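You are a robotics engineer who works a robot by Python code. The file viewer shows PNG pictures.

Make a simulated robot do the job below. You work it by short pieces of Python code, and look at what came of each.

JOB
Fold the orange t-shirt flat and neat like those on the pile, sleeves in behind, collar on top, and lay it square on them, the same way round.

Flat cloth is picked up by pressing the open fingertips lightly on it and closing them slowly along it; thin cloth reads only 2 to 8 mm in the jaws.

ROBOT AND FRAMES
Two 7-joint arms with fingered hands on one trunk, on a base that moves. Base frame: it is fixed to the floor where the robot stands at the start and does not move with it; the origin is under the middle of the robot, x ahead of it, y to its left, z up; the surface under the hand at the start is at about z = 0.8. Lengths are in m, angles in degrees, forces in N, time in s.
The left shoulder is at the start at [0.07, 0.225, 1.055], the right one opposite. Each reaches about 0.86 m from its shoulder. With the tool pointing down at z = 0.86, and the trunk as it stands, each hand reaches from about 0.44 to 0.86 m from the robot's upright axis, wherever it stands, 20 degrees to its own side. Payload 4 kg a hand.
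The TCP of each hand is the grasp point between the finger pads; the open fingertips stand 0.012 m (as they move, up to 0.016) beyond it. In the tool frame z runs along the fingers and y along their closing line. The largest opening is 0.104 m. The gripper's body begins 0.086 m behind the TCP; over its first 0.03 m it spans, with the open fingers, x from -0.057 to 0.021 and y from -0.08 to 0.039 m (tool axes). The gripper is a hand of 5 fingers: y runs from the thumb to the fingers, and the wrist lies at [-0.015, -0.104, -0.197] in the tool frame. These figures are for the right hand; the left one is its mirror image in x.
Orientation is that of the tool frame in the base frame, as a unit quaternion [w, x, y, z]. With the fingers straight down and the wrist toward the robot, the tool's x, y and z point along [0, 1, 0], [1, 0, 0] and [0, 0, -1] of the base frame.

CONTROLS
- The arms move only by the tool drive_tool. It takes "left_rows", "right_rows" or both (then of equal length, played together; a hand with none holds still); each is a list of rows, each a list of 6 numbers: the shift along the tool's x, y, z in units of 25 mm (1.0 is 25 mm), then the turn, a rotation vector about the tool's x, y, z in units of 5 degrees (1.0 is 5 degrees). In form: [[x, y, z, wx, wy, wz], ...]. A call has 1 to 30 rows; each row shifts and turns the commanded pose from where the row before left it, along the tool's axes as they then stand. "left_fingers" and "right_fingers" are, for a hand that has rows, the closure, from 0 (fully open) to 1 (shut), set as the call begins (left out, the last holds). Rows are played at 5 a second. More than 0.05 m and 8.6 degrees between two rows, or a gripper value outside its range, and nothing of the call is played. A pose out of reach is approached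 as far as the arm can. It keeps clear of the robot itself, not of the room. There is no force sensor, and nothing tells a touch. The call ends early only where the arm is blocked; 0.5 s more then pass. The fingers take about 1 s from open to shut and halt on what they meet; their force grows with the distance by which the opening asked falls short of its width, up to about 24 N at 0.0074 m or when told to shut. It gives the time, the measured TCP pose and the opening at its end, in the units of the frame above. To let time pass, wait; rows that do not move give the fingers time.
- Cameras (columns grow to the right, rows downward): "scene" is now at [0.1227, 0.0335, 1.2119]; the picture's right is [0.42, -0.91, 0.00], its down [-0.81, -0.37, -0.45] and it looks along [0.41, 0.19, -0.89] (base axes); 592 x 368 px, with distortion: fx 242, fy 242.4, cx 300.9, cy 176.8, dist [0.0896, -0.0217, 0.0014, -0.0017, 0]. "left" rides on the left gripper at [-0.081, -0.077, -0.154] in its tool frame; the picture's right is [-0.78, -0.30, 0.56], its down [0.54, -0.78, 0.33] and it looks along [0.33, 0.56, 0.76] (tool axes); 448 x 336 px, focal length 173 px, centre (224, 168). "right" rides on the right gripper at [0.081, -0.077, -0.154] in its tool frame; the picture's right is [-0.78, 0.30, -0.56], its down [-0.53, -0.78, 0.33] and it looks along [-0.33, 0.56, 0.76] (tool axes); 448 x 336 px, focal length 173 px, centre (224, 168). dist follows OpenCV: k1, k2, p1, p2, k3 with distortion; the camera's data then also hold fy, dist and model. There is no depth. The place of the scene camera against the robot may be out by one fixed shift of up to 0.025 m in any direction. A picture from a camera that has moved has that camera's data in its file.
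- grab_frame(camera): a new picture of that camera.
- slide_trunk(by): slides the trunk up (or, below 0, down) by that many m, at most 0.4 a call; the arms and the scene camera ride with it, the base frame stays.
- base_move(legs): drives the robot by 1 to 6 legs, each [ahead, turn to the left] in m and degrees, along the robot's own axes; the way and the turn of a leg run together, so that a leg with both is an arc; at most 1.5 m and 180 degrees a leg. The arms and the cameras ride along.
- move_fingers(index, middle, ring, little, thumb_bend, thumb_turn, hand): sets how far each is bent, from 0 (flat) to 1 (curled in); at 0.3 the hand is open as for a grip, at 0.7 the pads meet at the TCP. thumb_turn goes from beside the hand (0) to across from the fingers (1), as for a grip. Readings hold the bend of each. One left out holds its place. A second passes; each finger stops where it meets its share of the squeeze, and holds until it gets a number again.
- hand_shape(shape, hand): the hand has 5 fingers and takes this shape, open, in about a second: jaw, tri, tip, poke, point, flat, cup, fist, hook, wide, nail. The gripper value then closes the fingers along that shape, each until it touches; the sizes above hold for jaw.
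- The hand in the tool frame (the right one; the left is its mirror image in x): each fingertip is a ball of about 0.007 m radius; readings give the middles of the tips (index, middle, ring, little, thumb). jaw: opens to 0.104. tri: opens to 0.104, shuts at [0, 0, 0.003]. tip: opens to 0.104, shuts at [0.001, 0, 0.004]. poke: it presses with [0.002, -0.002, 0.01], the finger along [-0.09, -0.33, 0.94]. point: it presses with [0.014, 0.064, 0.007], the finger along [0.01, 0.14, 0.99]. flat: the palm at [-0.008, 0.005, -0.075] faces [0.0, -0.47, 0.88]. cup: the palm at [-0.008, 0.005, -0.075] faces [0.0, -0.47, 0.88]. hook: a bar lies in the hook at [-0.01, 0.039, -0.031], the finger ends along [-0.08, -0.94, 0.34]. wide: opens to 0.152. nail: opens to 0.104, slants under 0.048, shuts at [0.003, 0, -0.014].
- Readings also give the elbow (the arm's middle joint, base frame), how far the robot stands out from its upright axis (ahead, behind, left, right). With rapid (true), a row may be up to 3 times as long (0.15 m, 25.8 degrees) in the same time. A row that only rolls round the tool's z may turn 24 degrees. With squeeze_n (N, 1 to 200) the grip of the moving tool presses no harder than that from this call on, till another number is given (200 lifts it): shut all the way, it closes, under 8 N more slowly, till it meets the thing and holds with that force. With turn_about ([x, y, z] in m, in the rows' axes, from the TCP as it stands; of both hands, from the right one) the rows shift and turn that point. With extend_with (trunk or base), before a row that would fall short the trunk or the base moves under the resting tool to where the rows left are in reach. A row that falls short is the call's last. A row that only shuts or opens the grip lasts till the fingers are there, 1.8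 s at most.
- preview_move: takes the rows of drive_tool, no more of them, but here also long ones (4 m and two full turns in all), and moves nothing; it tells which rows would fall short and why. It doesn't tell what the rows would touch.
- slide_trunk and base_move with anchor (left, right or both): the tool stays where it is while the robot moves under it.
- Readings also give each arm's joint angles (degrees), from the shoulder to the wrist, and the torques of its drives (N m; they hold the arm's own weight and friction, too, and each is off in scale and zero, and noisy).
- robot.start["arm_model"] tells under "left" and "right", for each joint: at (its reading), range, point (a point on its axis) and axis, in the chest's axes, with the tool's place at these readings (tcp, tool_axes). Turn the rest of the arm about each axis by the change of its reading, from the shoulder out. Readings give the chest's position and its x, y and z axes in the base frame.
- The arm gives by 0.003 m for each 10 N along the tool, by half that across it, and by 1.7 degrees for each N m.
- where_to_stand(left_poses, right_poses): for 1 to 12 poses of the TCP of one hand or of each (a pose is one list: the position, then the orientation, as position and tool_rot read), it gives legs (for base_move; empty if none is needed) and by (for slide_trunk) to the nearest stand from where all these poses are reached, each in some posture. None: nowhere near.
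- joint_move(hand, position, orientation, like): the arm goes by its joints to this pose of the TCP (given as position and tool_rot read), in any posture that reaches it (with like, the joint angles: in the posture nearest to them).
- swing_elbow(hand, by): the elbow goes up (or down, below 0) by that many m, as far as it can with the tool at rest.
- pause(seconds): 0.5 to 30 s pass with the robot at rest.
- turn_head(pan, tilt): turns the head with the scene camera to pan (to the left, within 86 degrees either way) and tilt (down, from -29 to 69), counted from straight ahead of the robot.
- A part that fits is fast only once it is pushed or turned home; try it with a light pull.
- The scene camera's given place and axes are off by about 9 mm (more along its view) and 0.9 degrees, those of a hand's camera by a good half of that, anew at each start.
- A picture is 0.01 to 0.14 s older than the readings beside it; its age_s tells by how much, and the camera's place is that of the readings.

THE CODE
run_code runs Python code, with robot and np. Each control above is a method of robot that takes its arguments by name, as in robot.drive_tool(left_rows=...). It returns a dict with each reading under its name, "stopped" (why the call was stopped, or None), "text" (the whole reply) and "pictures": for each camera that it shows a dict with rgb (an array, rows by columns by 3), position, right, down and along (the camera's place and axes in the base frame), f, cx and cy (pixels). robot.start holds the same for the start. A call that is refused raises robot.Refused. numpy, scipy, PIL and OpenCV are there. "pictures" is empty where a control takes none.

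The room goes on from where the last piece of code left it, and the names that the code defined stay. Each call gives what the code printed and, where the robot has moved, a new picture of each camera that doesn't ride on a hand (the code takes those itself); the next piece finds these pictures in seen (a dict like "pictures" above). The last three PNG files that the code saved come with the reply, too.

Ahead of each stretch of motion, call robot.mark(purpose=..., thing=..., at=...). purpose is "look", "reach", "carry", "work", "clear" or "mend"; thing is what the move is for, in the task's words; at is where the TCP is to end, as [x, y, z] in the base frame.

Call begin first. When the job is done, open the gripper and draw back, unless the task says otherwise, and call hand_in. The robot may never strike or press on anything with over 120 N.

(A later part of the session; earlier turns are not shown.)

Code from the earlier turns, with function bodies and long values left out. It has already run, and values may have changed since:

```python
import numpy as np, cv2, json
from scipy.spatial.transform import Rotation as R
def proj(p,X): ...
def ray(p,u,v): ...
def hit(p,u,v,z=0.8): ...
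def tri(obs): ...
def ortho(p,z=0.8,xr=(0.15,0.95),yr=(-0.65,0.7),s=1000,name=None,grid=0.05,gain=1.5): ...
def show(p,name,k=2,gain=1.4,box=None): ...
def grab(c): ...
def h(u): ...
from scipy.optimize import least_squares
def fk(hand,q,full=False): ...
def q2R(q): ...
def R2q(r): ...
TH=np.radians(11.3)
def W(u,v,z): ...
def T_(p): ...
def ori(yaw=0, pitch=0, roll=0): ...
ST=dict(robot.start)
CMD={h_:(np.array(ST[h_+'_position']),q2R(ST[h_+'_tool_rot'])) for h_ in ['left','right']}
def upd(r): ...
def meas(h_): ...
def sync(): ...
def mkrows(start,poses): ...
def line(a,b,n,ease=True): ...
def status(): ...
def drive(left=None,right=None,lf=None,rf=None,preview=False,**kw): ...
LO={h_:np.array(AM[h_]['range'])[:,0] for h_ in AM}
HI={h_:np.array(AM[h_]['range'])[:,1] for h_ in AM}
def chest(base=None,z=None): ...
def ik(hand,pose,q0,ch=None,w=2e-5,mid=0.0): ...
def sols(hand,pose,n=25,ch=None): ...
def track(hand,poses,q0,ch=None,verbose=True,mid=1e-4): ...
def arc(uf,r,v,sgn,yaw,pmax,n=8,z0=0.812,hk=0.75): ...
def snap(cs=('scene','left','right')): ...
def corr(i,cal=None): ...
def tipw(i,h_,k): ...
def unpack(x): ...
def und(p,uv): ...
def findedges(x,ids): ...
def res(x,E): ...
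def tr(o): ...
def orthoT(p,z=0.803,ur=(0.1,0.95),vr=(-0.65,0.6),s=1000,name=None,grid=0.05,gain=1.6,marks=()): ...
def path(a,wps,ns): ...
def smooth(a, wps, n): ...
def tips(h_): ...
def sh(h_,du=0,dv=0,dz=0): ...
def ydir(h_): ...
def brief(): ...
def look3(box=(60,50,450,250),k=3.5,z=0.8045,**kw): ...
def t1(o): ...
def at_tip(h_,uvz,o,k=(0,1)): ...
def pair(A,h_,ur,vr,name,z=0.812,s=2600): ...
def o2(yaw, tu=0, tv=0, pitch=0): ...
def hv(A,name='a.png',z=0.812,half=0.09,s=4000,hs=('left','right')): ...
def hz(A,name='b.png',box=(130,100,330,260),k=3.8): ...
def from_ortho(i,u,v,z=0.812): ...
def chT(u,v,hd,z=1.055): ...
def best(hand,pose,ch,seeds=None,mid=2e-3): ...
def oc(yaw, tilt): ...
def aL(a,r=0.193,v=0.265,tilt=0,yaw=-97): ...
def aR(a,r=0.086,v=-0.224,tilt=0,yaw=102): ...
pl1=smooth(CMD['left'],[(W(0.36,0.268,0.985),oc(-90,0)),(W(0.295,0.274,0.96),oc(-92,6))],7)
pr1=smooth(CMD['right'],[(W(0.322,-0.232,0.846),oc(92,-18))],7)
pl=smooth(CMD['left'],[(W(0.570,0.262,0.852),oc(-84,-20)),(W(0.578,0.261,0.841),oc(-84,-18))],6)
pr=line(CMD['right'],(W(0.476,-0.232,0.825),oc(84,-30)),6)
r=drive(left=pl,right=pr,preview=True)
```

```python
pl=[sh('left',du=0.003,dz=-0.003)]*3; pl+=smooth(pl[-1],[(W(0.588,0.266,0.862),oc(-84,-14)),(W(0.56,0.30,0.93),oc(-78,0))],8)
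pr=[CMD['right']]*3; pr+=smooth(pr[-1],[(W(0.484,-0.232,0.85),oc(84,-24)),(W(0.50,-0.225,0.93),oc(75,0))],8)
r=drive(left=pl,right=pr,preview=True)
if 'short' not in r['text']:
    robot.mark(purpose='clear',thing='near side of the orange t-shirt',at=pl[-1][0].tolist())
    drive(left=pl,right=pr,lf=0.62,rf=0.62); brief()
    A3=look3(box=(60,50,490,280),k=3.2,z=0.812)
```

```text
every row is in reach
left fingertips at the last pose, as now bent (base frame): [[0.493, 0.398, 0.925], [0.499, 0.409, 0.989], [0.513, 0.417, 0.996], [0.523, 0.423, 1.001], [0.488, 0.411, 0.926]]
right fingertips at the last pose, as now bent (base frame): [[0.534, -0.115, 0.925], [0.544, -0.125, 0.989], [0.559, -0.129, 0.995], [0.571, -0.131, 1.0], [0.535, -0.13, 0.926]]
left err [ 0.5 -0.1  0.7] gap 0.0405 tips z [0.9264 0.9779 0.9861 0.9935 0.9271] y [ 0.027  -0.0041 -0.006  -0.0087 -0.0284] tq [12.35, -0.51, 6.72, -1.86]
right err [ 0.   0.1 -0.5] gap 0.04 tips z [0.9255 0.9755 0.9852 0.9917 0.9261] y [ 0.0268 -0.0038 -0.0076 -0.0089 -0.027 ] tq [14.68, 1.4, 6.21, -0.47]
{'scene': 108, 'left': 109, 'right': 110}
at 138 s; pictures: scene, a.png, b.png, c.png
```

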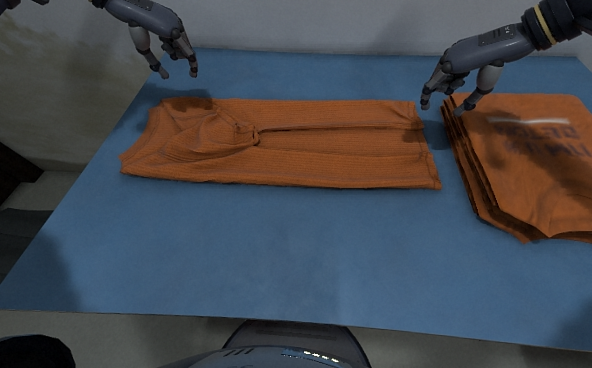

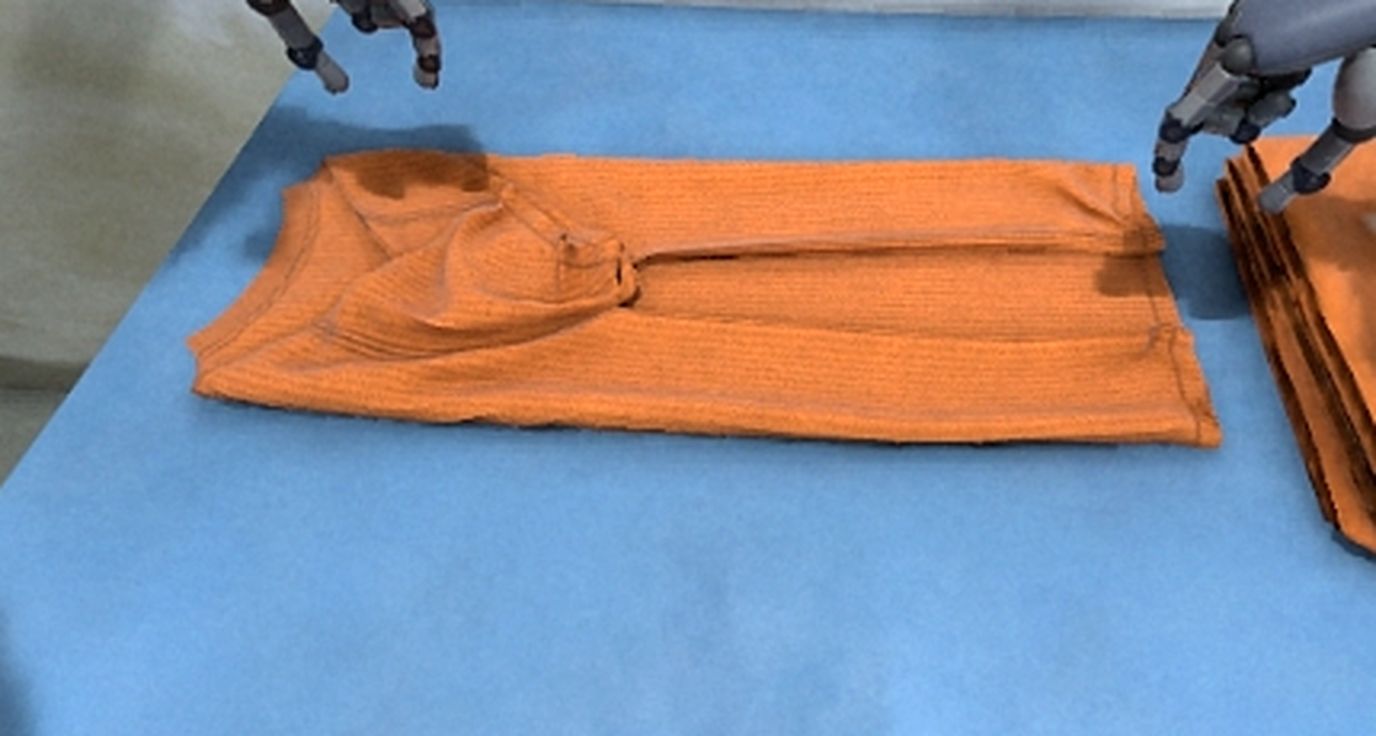

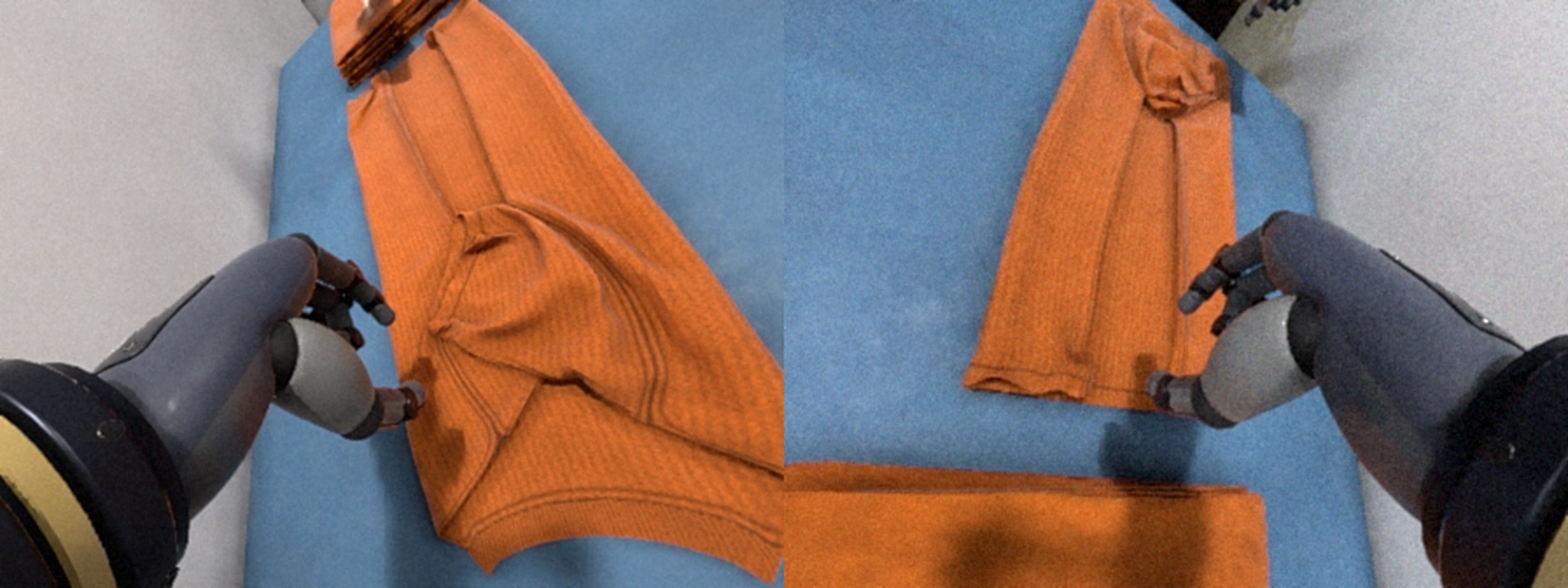

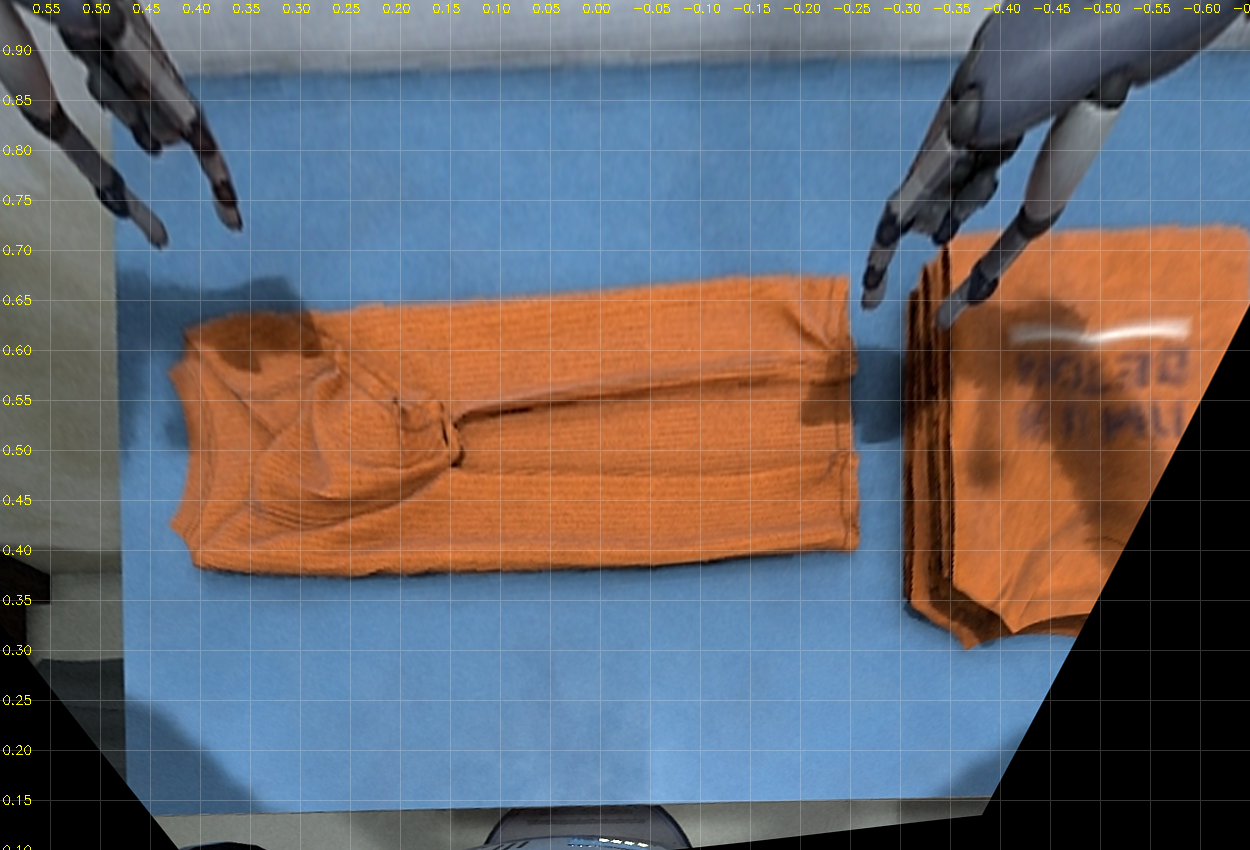

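```python
def segd(p1,q1,p2,q2):
    t=np.linspace(0,1,12)[:,None]; A=p1+(q1-p1)*t; B=p2+(q2-p2)*t
    return np.linalg.norm(A[:,None]-B[None],axis=2).min()
def caps(hand,q,ch):
    c,A=ch; T,M,pts=fk(hand,q,True); f=lambda p:A@p+c; sx=1 if hand=='right' else -1
    tp=lambda x:f(T+M@np.array(x))
    return [(f(pts[1]),f(pts[3]),0.06),(f(pts[3]),f(pts[5]),0.05),(f(pts[5]),tp([-0.015*sx,-0.02,-0.09]),0.04),(tp([-0.015*sx,0,-0.07]),tp([0,0,0]),0.03),(tp([0.081*sx,-0.077,-0.154]),tp([0.04*sx,-0.08,-0.16]),0.025)]
def clear(qL,qR,ch):
    return min(segd(a[0],a[1],b[0],b[1])-a[2]-b[2] for a in caps('left',qL,ch) for b in caps('right',qR,ch))
def ikz(hand,pose,ch,q0,dz=0.0):
    # posture with the elbow outward, about level between shoulder and wrist
    c,A=ch; p=A.T@(pose[0]-c); Rt=A.T@pose[1].as_matrix(); q0=np.clip(np.array(q0,float),LO[hand]+3.1,HI[hand]-3.1)
    def f(q):
        T,M,pts=fk(hand,q,True)
        return np.r_[T-p,0.2*R.from_matrix(Rt.T@M).as_rotvec(),0.01*(pts[3][2]-0.5*(pts[1][2]+pts[5][2])-dz),1e-6*(q-q0)]
    s=least_squares(f,q0,bounds=(LO[hand]+3,HI[hand]-3),x_scale=30,max_nfev=80)
    return s.x,float(np.linalg.norm(f(s.x)[:6]))
Q0=[85,45,-85,85,85,-55,10]
def chk(nm,pL,pR,ch,dzL=0,dzR=0):
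    qL,eL=ikz('left',pL,ch,Q0,dzL); qR,eR=ikz('right',pR,ch,Q0,dzR)
    print(f'{nm:22s} L',qL.round(0),round(eL,3),' R',qR.round(0),round(eR,3),' clear',round(clear(qL,qR,ch),3))
for H in [35,45,55]:
    chk(f'start H{H}',(W(0.40,0.392,0.813),o2(0,0,-22,6)),(W(0.607,0.397,0.813),o2(10,0,-18,-6)),chT(-0.022,0.022,H))
for H in [45,20,5]:
    chk(f'v.2 H{H}',(W(0.41,0.2,1.05),o2(-8,0,-5,3)),(W(0.617,0.2,1.05),o2(15,0,-5,-3)),chT(-0.022,0.022,H))
    chk(f'v0 H{H}',(W(0.42,0.0,1.05),o2(-15,0,8)),(W(0.627,0.0,1.05),o2(20,0,8)),chT(-0.022,0.022,H))
for H in [15,5,-5,-15]:
    chk(f'end H{H}',(W(0.43,-0.23,0.835),o2(-25,0,22)),(W(0.64,-0.225,0.835),o2(25,0,20)),chT(-0.022,0.022,H))
```

```text
start H35              L [ 81.  45. -92. 100.  84. -36.  29.] 0.0  R [ 86. -18. -89.   7.  55. -79.  49.] 0.016  clear 0.084
start H45              L [ 83.  29. -93.  90.  91. -36.  21.] 0.0  R [ 87.   5. -91.  34.  57. -89.  61.] 0.0  clear 0.111
start H55              L [ 83.  14. -94.  78. 100. -38.  11.] 0.0  R [ 87.  26. -90.  56.  57. -95.  70.] 0.0  clear 0.114
v.2 H45                L [105.   4. -73.  94.  83. -72.  43.] 0.0  R [ 116.   50.  -92.   91.   75. -100.   63.] 0.0  clear 0.098
v0 H45                 L [138. -20. -90.  82. 105. -55.  47.] 0.025  R [ 31. 107.  -9. 112.  91. -72.  47.] 0.0  clear 0.082
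v.2 H20                L [108.  35. -75. 115.  83. -79.  58.] 0.0  R [107.  10. -81.  61.  70. -93.  51.] 0.0  clear 0.097
v0 H20                 L [106.  -7. -69.  92.  72. -99.  59.] 0.0  R [116.  53. -93.  95.  84. -73.  47.] 0.0  clear 0.076
v.2 H5                 L [115.  54. -79. 126.  87. -82.  64.] 0.0  R [108. -18. -77.  30.  68. -85.  36.] 0.0  clear 0.073
v0 H5                  L [ 106.    8.  -70.  104.   75. -105.   68.] 0.0  R [108.  30. -85.  80.  84. -71.  41.] 0.0  clear 0.076
end H15                L [ 84. -20. -90.  85.  49. -74.  60.] 0.1  R [ 68.  78. -73.  90. 106. -40.  -3.] 0.0  clear 0.096
end H5                 L [ 87. -20. -90.  79.  53. -84.  62.] 0.058  R [ 81.  61. -86.  82. 107. -40.  -4.] 0.0  clear 0.081
end H-5                L [ 87. -20. -90.  71.  55. -94.  63.] 0.015  R [ 84.  44. -89.  71. 111. -41.  -8.] 0.0  clear 0.046
end H-15               L [ 89. -11. -91.  76.  57. -99.  69.] 0.0  R [ 85.  26. -91.  57. 117. -44. -16.] 0.0  clear 0.015
at 138 s; pictures: none, as the robot has not moved
```

```python
sL=(W(0.40,0.392,0.813),o2(0,0,-32,6)); sR=(W(0.607,0.397,0.813),o2(10,0,-14,-6))
eL=(W(0.43,-0.23,0.835),o2(-20,0,15)); eR=(W(0.64,-0.225,0.835),o2(25,0,24))
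for vb in [0.022,-0.06,-0.12]:
    for H in [50,60,70]: chk(f'start v{vb} H{H}',sL,sR,chT(-0.022,vb,H))
    for H in [0,-10,-20]: chk(f'end v{vb} H{H}',eL,eR,chT(-0.022,vb,H))
print()
dL=(W(0.42,-0.232,0.812),o2(0,0,0,6)); dR=(W(0.655,-0.228,0.812),o2(25,0,0,-6))
for vb in [-0.12,-0.25,-0.38]:
    for H in [20,5,-10]: chk(f'pick v{vb} H{H}',dL,dR,chT(-0.022,vb,H))
    for H in [-10,-25,-40]:
        chk(f'far v{vb} H{H}',(W(0.66,-0.335,1.22),o2(-90,0)),(W(0.66,-0.567,1.22),o2(-65,0)),chT(-0.022,vb,H,1.25))
        chk(f'lay v{vb} H{H}',(W(0.35,-0.335,0.875),o2(-90,0)),(W(0.35,-0.567,0.875),o2(-65,0)),chT(-0.022,vb,H,1.25))
```

```text
start v0.022 H50       L [ 82.  22. -94.  79. 113. -36.   4.] 0.0  R [ 87.  20. -91.  53.  58. -91.  70.] 0.0  clear 0.121
start v0.022 H60       L [ 82.   6. -95.  66. 122. -40.  -6.] 0.0  R [ 86.  38. -90.  68.  58. -94.  76.] 0.0  clear 0.121
start v0.022 H70       L [ 82. -11. -96.  49. 130. -46. -17.] 0.0  R [ 85.  56. -88.  80.  58. -96.  79.] 0.0  clear 0.121
end v0.022 H0          L [ 87. -20. -90.  76.  52. -89.  71.] 0.025  R [ 81.  53. -87.  75. 115. -39. -10.] 0.0  clear 0.069
end v0.022 H-10        L [ 89. -15. -92.  76.  55. -95.  75.] 0.0  R [ 83.  35. -90.  63. 120. -42. -16.] 0.0  clear 0.026
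end v0.022 H-20        L [  89.   -2.  -91.   87.   56. -100.   82.] 0.0  R [ 84.  16. -91.  45. 127. -46. -26.] 0.0  clear 0.002
start v-0.06 H50       L [ 82.  21. -92.  63. 128. -45. -16.] 0.0  R [ 87.  -6. -94.   7.  62. -78.  54.] 0.013  clear 0.11
start v-0.06 H60       L [ 82.   2. -94.  44. 134. -52. -25.] 0.0  R [ 87.  19. -90.  36.  58. -88.  65.] 0.0  clear 0.121
start v-0.06 H70       L [ 80. -20. -90.  18. 135. -61. -35.] 0.007  R [ 86.  40. -89.  56.  58. -93.  73.] 0.0  clear 0.127
end v-0.06 H0          L [ 89. -12. -92.  87.  55. -94.  74.] 0.0  R [ 82.  47. -89.  81. 102. -35.   8.] 0.0  clear 0.072
end v-0.06 H-10        L [ 89.  -0. -92.  96.  55. -99.  80.] 0.0  R [ 84.  30. -91.  69. 109. -36.  -0.] 0.0  clear 0.062
end v-0.06 H-20        L [  89.   11.  -92.  105.   56. -102.   86.] 0.0  R [ 85.  12. -92.  53. 118. -40. -12.] 0.0  clear 0.037
start v-0.12 H50       L [ 82.  16. -91.  44. 136. -55. -28.] 0.0  R [ 87.  -8. -98.   7.  65. -71.  57.] 0.048  clear 0.09
start v-0.12 H60       L [ 80. -12. -75.   7. 124. -69. -41.] 0.005  R [ 87.   2. -91.   7.  59. -77.  55.] 0.021  clear 0.108
start v-0.12 H70       L [ 81. -20. -90.  11. 137. -62. -40.] 0.032  R [ 87.  21. -90.  24.  59. -85.  61.] 0.0  clear 0.133
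end v-0.12 H0          L [ 89.  -2. -92.  99.  55. -95.  75.] 0.0  R [ 83.  41. -90.  82.  91. -33.  21.] 0.0  clear 0.072
end v-0.12 H-10        L [ 89.  10. -92. 108.  55. -99.  81.] 0.0  R [ 84.  24. -92.  70. 100. -34.  11.] 0.0  clear 0.072
end v-0.12 H-20        L [  89.   21.  -92.  117.   56. -103.   87.] 0.0  R [ 85.   6. -92.  54. 111. -37.  -2.] 0.0  clear 0.059

pick v-0.12 H20        L [ 80. -20. -94.  93.  38. -92.  93.] 0.0  R [ 84.  61. -88.  94.  71. -60.  32.] 0.0  clear 0.067
pick v-0.12 H5         L [ 85.  -6. -97. 104.  42. -96. 104.] 0.0  R [ 86.  36. -90.  78.  74. -58.  26.] 0.0  clear 0.081
pick v-0.12 H-10       L [  85.   10.  -97.  115.   43. -104.  113.] 0.0  R [ 87.   9. -91.  56.  81. -57.  14.] 0.0  clear 0.058
far v-0.12 H-10        L [104. -14. -85.   7. 121. -76. -56.] 0.033  R [105.  16. -88.  29.  58. -90.  64.] 0.0  clear 0.121
lay v-0.12 H-10        L [  75.    9. -105.   95.   62.  -38.   17.] 0.0  R [ 49.  68. -78. 119.  29. -88. 113.] 0.0  clear 0.098
far v-0.12 H-25        L [104.  10. -86.  27. 117. -80. -46.] 0.0  R [103. -10. -77.   7.  50. -77.  57.] 0.032  clear 0.086
lay v-0.12 H-25        L [  74.   27. -104.  109.   49.  -41.   32.] 0.0  R [ 69.  47. -96. 108.  33. -86. 111.] 0.0  clear 0.098
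far v-0.12 H-40        L [109.  42. -94.  59. 117. -74. -33.] 0.0  R [103. -20. -90.  15.  64. -67.  63.] 0.074  clear 0.093
lay v-0.12 H-40        L [  69.   47. -102.  121.   39.  -44.   42.] 0.0  R [  74.   26. -100.   94.   36.  -82.  105.] 0.0  clear 0.098
pick v-0.25 H20        L [ 85.   2. -97. 112.  40. -87.  94.] 0.0  R [ 86.  43. -90.  87.  66. -64.  45.] 0.0  clear 0.121
pick v-0.25 H5         L [ 85.  18. -97. 124.  39. -94. 102.] 0.0  R [ 87.  17. -91.  68.  71. -61.  35.] 0.0  clear 0.12
pick v-0.25 H-10       L [  85.   34.  -98.  135.   39. -101.  110.] 0.0  R [ 87. -10. -92.  40.  80. -57.  18.] 0.0  clear 0.071
far v-0.25 H-10        L [103.  -4. -65.   9. 102. -91. -62.] 0.0  R [ 104.    8.  -85.   38.   56. -100.   78.] 0.0  clear 0.098
lay v-0.25 H-10        L [  73.   32. -105.  114.   59.  -38.   12.] 0.0  R [  69.   49. -103.  124.   36. -102.  136.] 0.0  clear 0.098
far v-0.25 H-25        L [107.  35. -91.  56. 122. -78. -43.] 0.0  R [106. -20. -90.   9.  62. -84.  67.] 0.024  clear 0.094
lay v-0.25 H-25        L [  67.   51. -102.  126.   47.  -40.   22.] 0.0  R [  74.   29. -105.  113.   38.  -99.  130.] 0.0  clear 0.098
far v-0.25 H-40        L [ 120.   61. -105.   73.  123.  -76.  -38.] 0.0  R [106. -20. -90.  33.  65. -75.  78.] 0.075  clear 0.121
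lay v-0.25 H-40        L [ 42.  72. -81. 135.  37. -41.  26.] 0.0  R [  75.   11. -106.  100.   40.  -93.  122.] 0.0  clear 0.098
pick v-0.38 H20        L [ 85.  26. -96. 123.  39. -78.  84.] 0.0  R [ 87.  21. -91.  69.  65. -65.  49.] 0.0  clear 0.127
pick v-0.38 H5         L [ 84.  45. -97. 135.  36. -84.  90.] 0.0  R [ 87.  -6. -92.  42.  72. -60.  34.] 0.0  clear 0.115
pick v-0.38 H-10       L [ 115.   56. -131.  141.   42.  -74.  105.] 0.023  R [ 84. -20. -90.  39.  70. -51.  30.] 0.04  clear 0.07
far v-0.38 H-10        L [105.  23. -89.  40. 126. -87. -59.] 0.0  R [ 105.   -9.  -82.   26.   53. -103.   82.] 0.0  clear 0.098
lay v-0.38 H-10        L [ 64.  57. -97. 124.  69. -39. -13.] 0.0  R [  75.   23. -110.  119.   50. -109.  156.] 0.0  clear 0.098
far v-0.38 H-25        L [113.  52. -98.  64. 127. -82. -51.] 0.0  R [107. -20. -90.  30.  65. -91.  85.] 0.042  clear 0.112
lay v-0.38 H-25        L [ 20.  76. -56. 133.  62. -39. -12.] 0.0  R [  76.    7. -110.  107.   48. -105.  145.] 0.0  clear 0.098
far v-0.38 H-40        L [ 146.   74. -132.   77.  129.  -81.  -49.] 0.0  R [108. -20. -90.  48.  68. -77.  93.] 0.103  clear 0.168
lay v-0.38 H-40        L [  97.  104. -144.  139.   54.  -26.   -7.] 0.0  R [  75.   -8. -110.   96.   47. -101.  135.] 0.0  clear 0.098
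at 138 s; pictures: none, as the robot has not moved
```

```python
def head_deg(): return np.degrees(np.arctan2(ST['chest axes'][0][1],ST['chest axes'][0][0]))-np.degrees(TH)
def unride(pose,turn):
    c=np.array(ST['chest position'])*[1,1,0]; Q=R.from_euler('z',-turn,degrees=True)
    return (c+Q.apply(pose[0]-c),Q*pose[1])
turn=49-head_deg(); print(turn)
preL=(W(0.398,0.40,0.865),o2(0,0,-30,6)); preR=(W(0.595,0.375,0.885),o2(10,0,-12,-6))
pl=smooth(CMD['left'],[(W(0.45,0.37,0.905),o2(-30,0,-18,3)),preL],20); pr=line(CMD['right'],unride(preR,turn),20)
r=drive(left=pl,right=pr,preview=True)
if 'short' not in r['text']:
    robot.mark(purpose='reach',thing='shoulders of the orange t-shirt',at=preL[0].tolist())
    drive(left=pl,right=pr,lf=0.7,rf=0.7)
    r=upd(robot.base_move(legs=[[0,float(turn)]],anchor='left')); print(r['stopped']); sync()
    upd(robot.turn_head(pan=-22,tilt=54)); status(); print(T_(ST['chest position']),head_deg())
    A3=snap(); hv(A3,z=0.81); show(A3['scene'],'b.png',gain=1.8); print(tips('left').round(4),tips('right').round(4))
```

```text
48.418128811701465
every row is in reach
left fingertips at the last pose, as now bent (base frame): [[0.34, 0.475, 0.864], [0.298, 0.499, 0.901], [0.291, 0.516, 0.9], [0.286, 0.528, 0.9], [0.286, 0.462, 0.86]]
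right fingertips at the last pose, as now bent (base frame): [[0.702, -0.087, 0.877], [0.682, -0.074, 0.933], [0.674, -0.086, 0.944], [0.668, -0.094, 0.954], [0.654, -0.061, 0.886]]
None
left uvz [0.3947 0.4042 0.8646] err mm [ 0.2  0.1 -0.3] rot err 0.0 gap 0.0286 bend [0.57, 0.93, 0.95, 0.96, 0.59, 1.0]
    q [79.8, 24.3, -81.1, 82.4, 101.8, -46.5, 12.0] tq [14.46, -0.1, 7.32, -1.01, 0.43, 0.93, -0.02]
right uvz [0.591  0.3824 0.8843] err mm [-0.1  0.4 -0.3] rot err 0.0 gap 0.0329 bend [0.57, 0.93, 0.95, 0.96, 0.57, 1.0]
    q [90.2, 24.4, -82.9, 63.9, 55.6, -99.9, 70.1] tq [20.77, 0.31, 4.82, -0.22, -0.56, -0.06, 0.05]
clock 151.4 stopped None base [-0.0246, 0.0195, 60.7] chest z 1.0548
[-0.02192967  0.02243188  1.0548    ] 49.635935550269956
{'scene': 111, 'left': 112, 'right': 113}
[[0.4177 0.4038 0.8632]
 [0.3854 0.4355 0.9002]
 [0.3818 0.4532 0.8985]
 [0.3802 0.4666 0.8992]
 [0.3728 0.4016 0.8589]] [[0.613  0.3849 0.8766]
 [0.5935 0.3832 0.9314]
 [0.5936 0.37   0.9445]
 [0.5948 0.3606 0.9532]
 [0.568  0.3779 0.8845]]
at 151 s; pictures: scene, a.png, b.png
```

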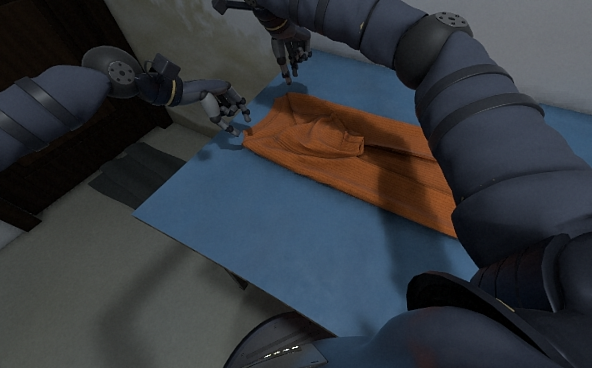

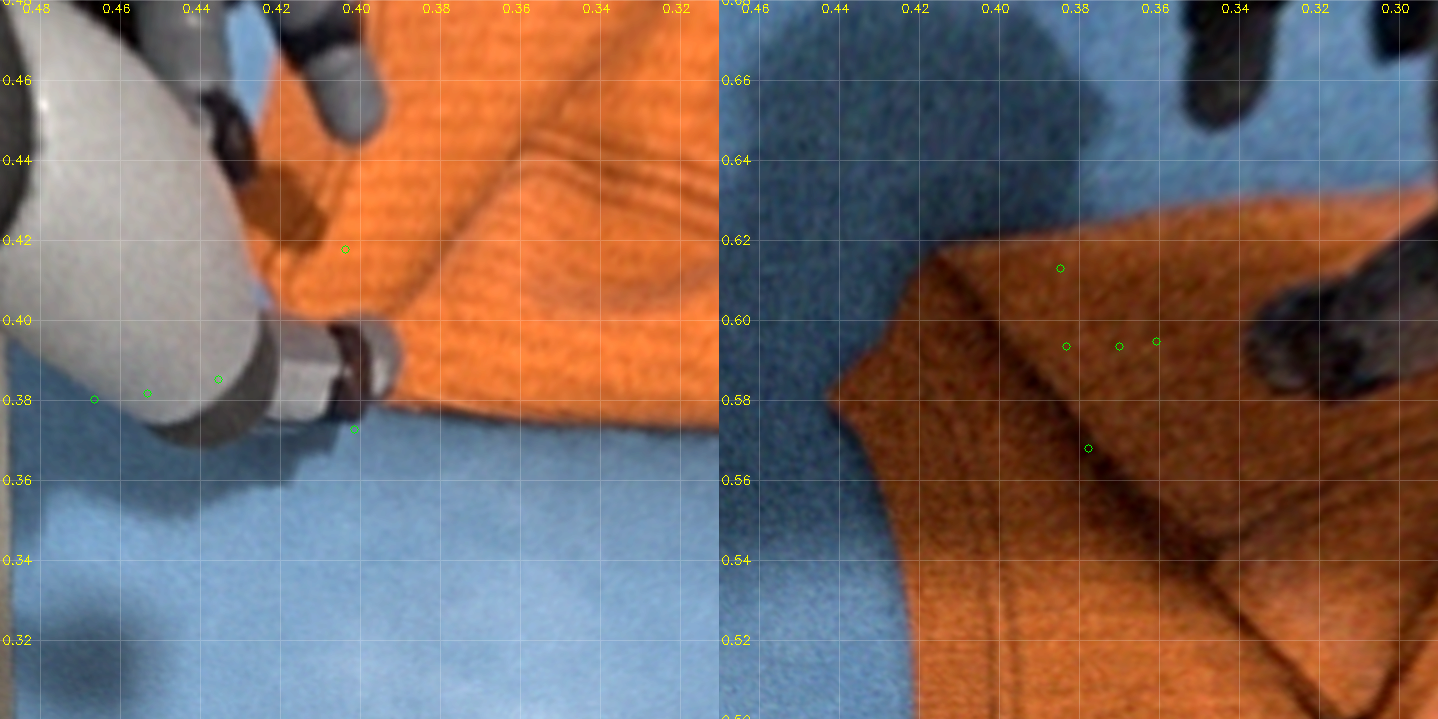

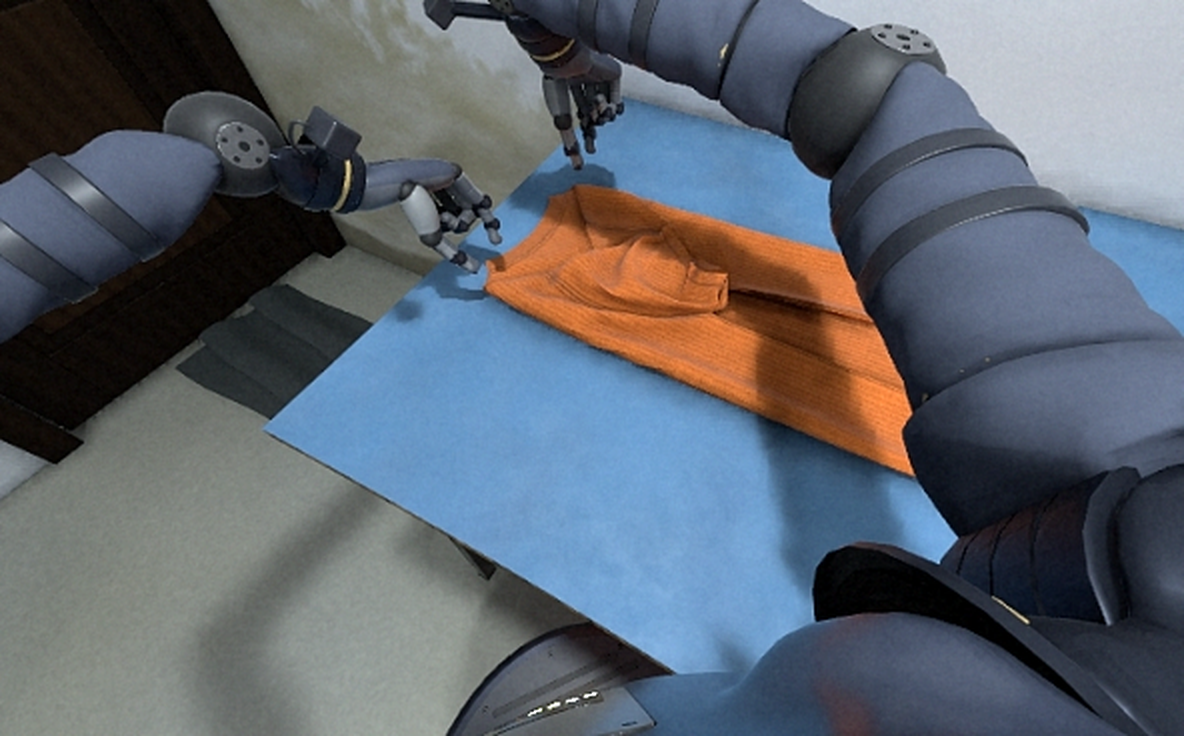

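```python
gL=(W(0.392,0.391,0.8122),o2(0,0,-30,4.5)); gR=(W(0.609,0.394,0.8125),o2(8,0,-12,-1.5))
pl=smooth(CMD['left'],[(W(0.391,0.392,0.83),gL[1]),gL],9); pr=smooth(CMD['right'],[(W(0.610,0.394,0.835),gR[1]),gR],9)
r=drive(left=pl,right=pr,preview=True)
if 'short' not in r['text']:
    robot.mark(purpose='reach',thing='shoulders of the orange t-shirt',at=gL[0].tolist())
    drive(left=pl,right=pr); brief(); print(tips('left')[[0,4]].round(4),tips('right')[[0,4]].round(4))
    A3=snap(('left','right')); hz(A3,'a.png')
```

```text
every row is in reach
left fingertips at the last pose, as now bent (base frame): [[0.331, 0.464, 0.81], [0.294, 0.489, 0.848], [0.287, 0.506, 0.847], [0.283, 0.519, 0.847], [0.286, 0.454, 0.808]]
right fingertips at the last pose, as now bent (base frame): [[0.542, 0.512, 0.807], [0.518, 0.506, 0.861], [0.52, 0.492, 0.872], [0.522, 0.483, 0.881], [0.498, 0.498, 0.811]]
left err [-0.1  0.3  2.2] gap 0.029 tips z [0.8126 0.8501 0.8486 0.8493 0.8099] y [ 0.0228 -0.0041 -0.0067 -0.0074 -0.0234] tq [13.13, -1.27, 5.29, -0.75]
right err [-0.3  0.2  0.8] gap 0.0329 tips z [0.8074 0.8604 0.8732 0.8819 0.8117] y [ 0.023  -0.0038 -0.0076 -0.0091 -0.0232] tq [19.77, 1.06, 4.2, 0.34]
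[[0.4149 0.3903 0.8126]
 [0.3688 0.3888 0.8099]] [[0.6314 0.396  0.8074]
 [0.5857 0.3904 0.8117]]
{'left': 114, 'right': 115}
at 154 s; pictures: scene, a.png
```

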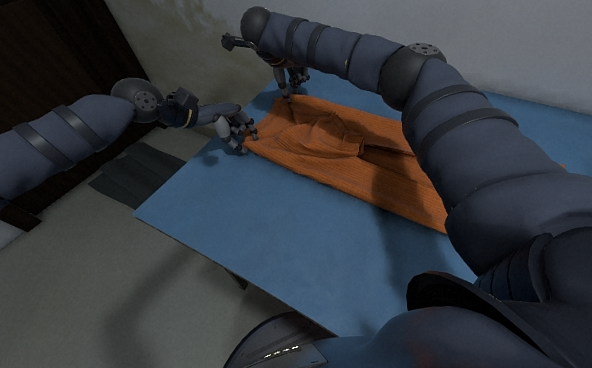

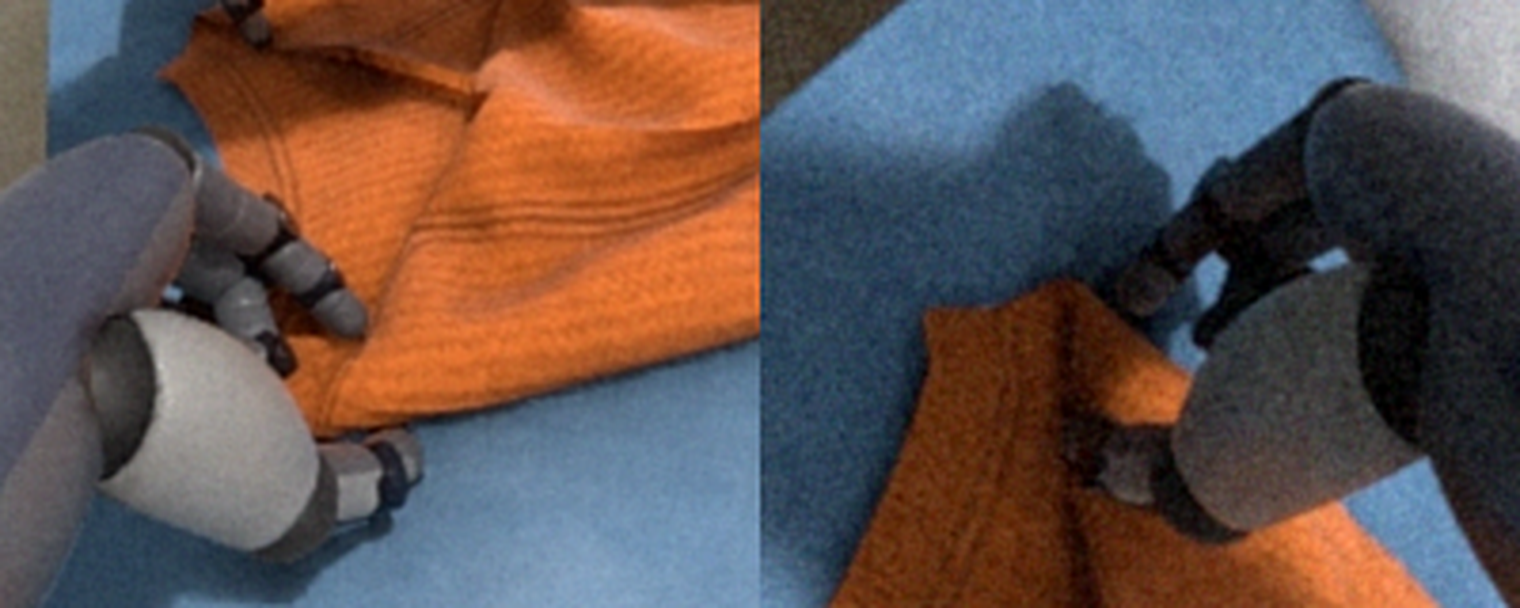

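```python
A4=snap(('scene',)); show(A4['scene'],'a.png',k=12,box=(205,100,295,170),gain=2.4)
show(A3['left'],'b.png',k=7,box=(150,130,290,280),gain=2.4)
status(); print(ST['left_fingertips']); print(tips('left').round(4)); print(ST['chest axes'])
```

```text
{'scene': 116}
left uvz [0.3919 0.3913 0.8144] err mm [-0.1  0.3  2.2] rot err 0.14 gap 0.029 bend [0.57, 0.93, 0.95, 0.96, 0.59, 1.0]
    q [74.9, 23.0, -82.3, 81.4, 99.8, -44.5, 9.3] tq [13.13, -1.27, 5.29, -0.75, 0.34, 0.45, -0.13]
right uvz [0.6087 0.3942 0.8133] err mm [-0.3  0.2  0.8] rot err 0.2 gap 0.0329 bend [0.57, 0.93, 0.95, 0.96, 0.57, 1.0]
    q [83.7, 22.1, -85.3, 59.6, 48.4, -92.5, 74.6] tq [19.77, 1.06, 4.2, 0.34, -0.56, 0.0, 0.09]
clock 153.6 stopped None base [-0.0246, 0.0195, 60.7] chest z 1.0549
[[0.0001, 0.0228, 0.0039], [0.0093, -0.0041, -0.0472], [0.0255, -0.0067, -0.055], [0.0367, -0.0074, -0.0624], [0.0001, -0.0234, 0.0033]]
[[0.4149 0.3903 0.8126]
 [0.3841 0.4228 0.8501]
 [0.3809 0.4406 0.8486]
 [0.3796 0.454  0.8493]
 [0.3688 0.3888 0.8099]]
[[0.4857, 0.8741, 0.0003], [-0.8741, 0.4857, -0.0002], [-0.0004, -0.0001, 1.0]]
at 154 s; pictures: a.png, b.png
```

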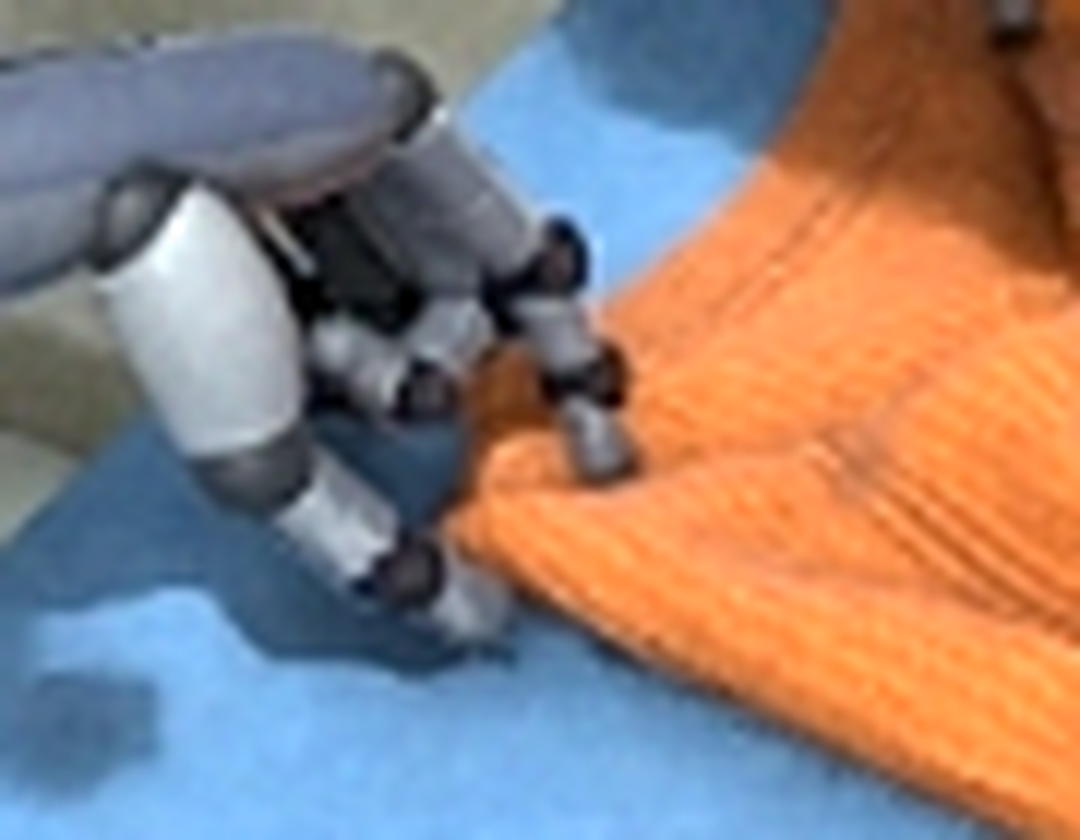

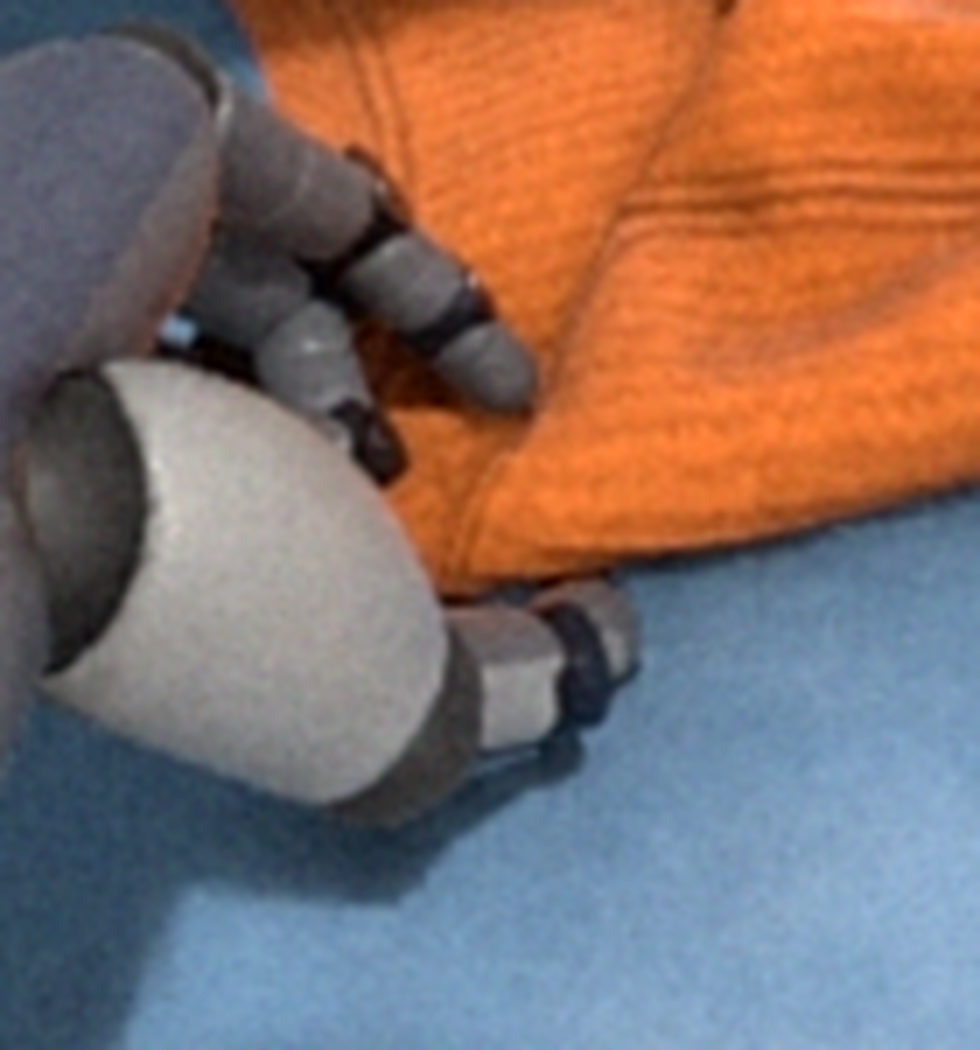

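```python
robot.mark(purpose='work',thing='pinch the shoulders of the orange t-shirt',at=W(0.403,0.391,0.812).tolist())
a=(W(0.392,0.391,0.8120),o2(0,0,-30,7)); drive(left=[a],right=[CMD['right']])
pl=line(a,(W(0.403,0.391,0.8122),a[1]),4,ease=False); pl+=[pl[-1]]*2
pr=line(CMD['right'],(CMD['right'][0]-0.011*ydir('right'),CMD['right'][1]),4,ease=False); pr+=[pr[-1]]*2
drive(left=pl,right=pr,lf=1,rf=1,squeeze_n=7); brief(); print(ST['left_fingertips'][0],ST['left_fingertips'][4],ST['right_fingertips'][0],ST['right_fingertips'][4])
A3=snap(); hz(A3,'a.png')
```

```text
left err [-0.5 -0.2  1.5] gap 0.0 tips z [0.8103 0.8503 0.8487 0.8492 0.8097] y [ 0.0054 -0.0038 -0.0077 -0.0073 -0.0105] tq [12.9, -0.18, 5.83, -1.0]
right err [-0.7  0.2  1.4] gap 0.0 tips z [0.8087 0.8622 0.8744 0.8813 0.8099] y [ 0.0081 -0.0038 -0.0069 -0.0082 -0.0085] tq [19.0, 1.01, 3.88, -0.07]
[-0.0014, 0.0054, 0.0054] [-0.0018, -0.0105, 0.0043] [0.0017, 0.0081, 0.0045] [0.0004, -0.0085, 0.0045]
{'scene': 117, 'left': 118, 'right': 119}
at 156 s; pictures: scene, a.png
```

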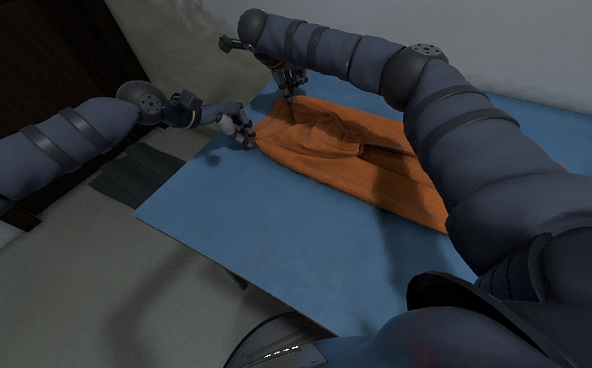

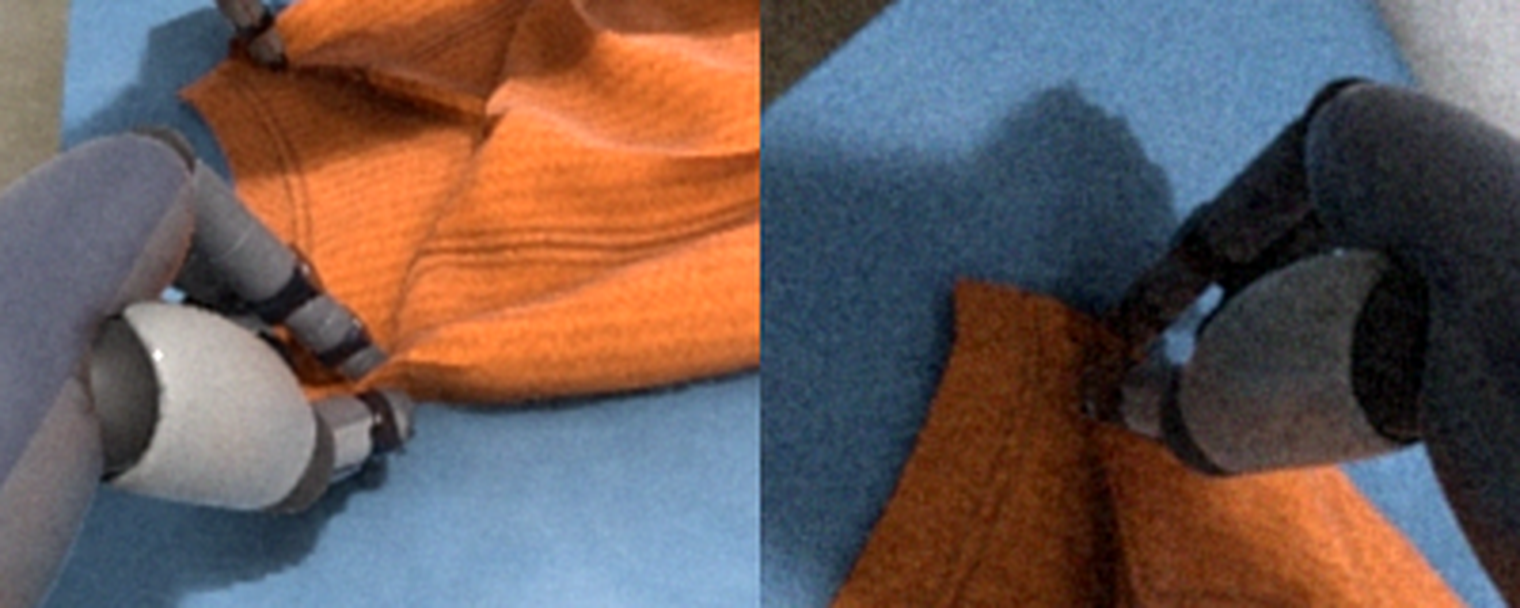

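```python
def cL(a,H=0.26,o=None):
    t=(1-np.cos(np.radians(a)))/2
    return (W(0.403+0.036*t,0.391-0.624*t,0.812+H*np.sin(np.radians(a))+0.02*t),o)
def cR(a,H=0.26,o=None):
    t=(1-np.cos(np.radians(a)))/2
    return (W(0.597+0.036*t,0.393-0.619*t,0.812+H*np.sin(np.radians(a))+0.02*t),o)
pl=smooth(CMD['left'],[cL(10,o=o2(0,0,-29,6)),cL(22,o=o2(-2,0,-26,5)),cL(35,o=o2(-4,0,-22,4))],9)
pr=smooth(CMD['right'],[cR(10,o=o2(8,0,-11,-1)),cR(22,o=o2(10,0,-9,0)),cR(35,o=o2(12,0,-6,0))],9)
r=drive(left=pl,right=pr,preview=True)
if 'short' not in r['text']:
    robot.mark(purpose='work',thing='fold the orange t-shirt in half, collar on top',at=pl[-1][0].tolist())
    drive(left=pl,right=pr,squeeze_n=11); brief()
    A3=look3(box=(150,20,480,240),k=4,z=0.812)
```

```text
every row is in reach
left fingertips at the last pose, as now bent (base frame): [[0.338, 0.406, 0.96], [0.32, 0.433, 1.005], [0.314, 0.45, 1.006], [0.311, 0.463, 1.009], [0.322, 0.402, 0.959]]
right fingertips at the last pose, as now bent (base frame): [[0.53, 0.451, 0.958], [0.521, 0.443, 1.014], [0.525, 0.428, 1.024], [0.528, 0.418, 1.031], [0.514, 0.444, 0.959]]
left err [-0.1  0.   0.2] gap 0.0 tips z [0.9588 1.0115 1.0112 1.0122 0.9581] y [ 0.0048 -0.0034 -0.0056 -0.0058 -0.0113] tq [14.42, -0.37, 7.64, -2.54]
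right err [ 0.2 -0.3 -0. ] gap 0.0 tips z [0.9573 1.0224 1.0309 1.0378 0.9593] y [ 0.0049 -0.0014 -0.005  -0.0044 -0.0102] tq [18.57, -0.65, 5.58, -0.66]
{'scene': 120, 'left': 121, 'right': 122}
at 159 s; pictures: scene, a.png, b.png, c.png
```

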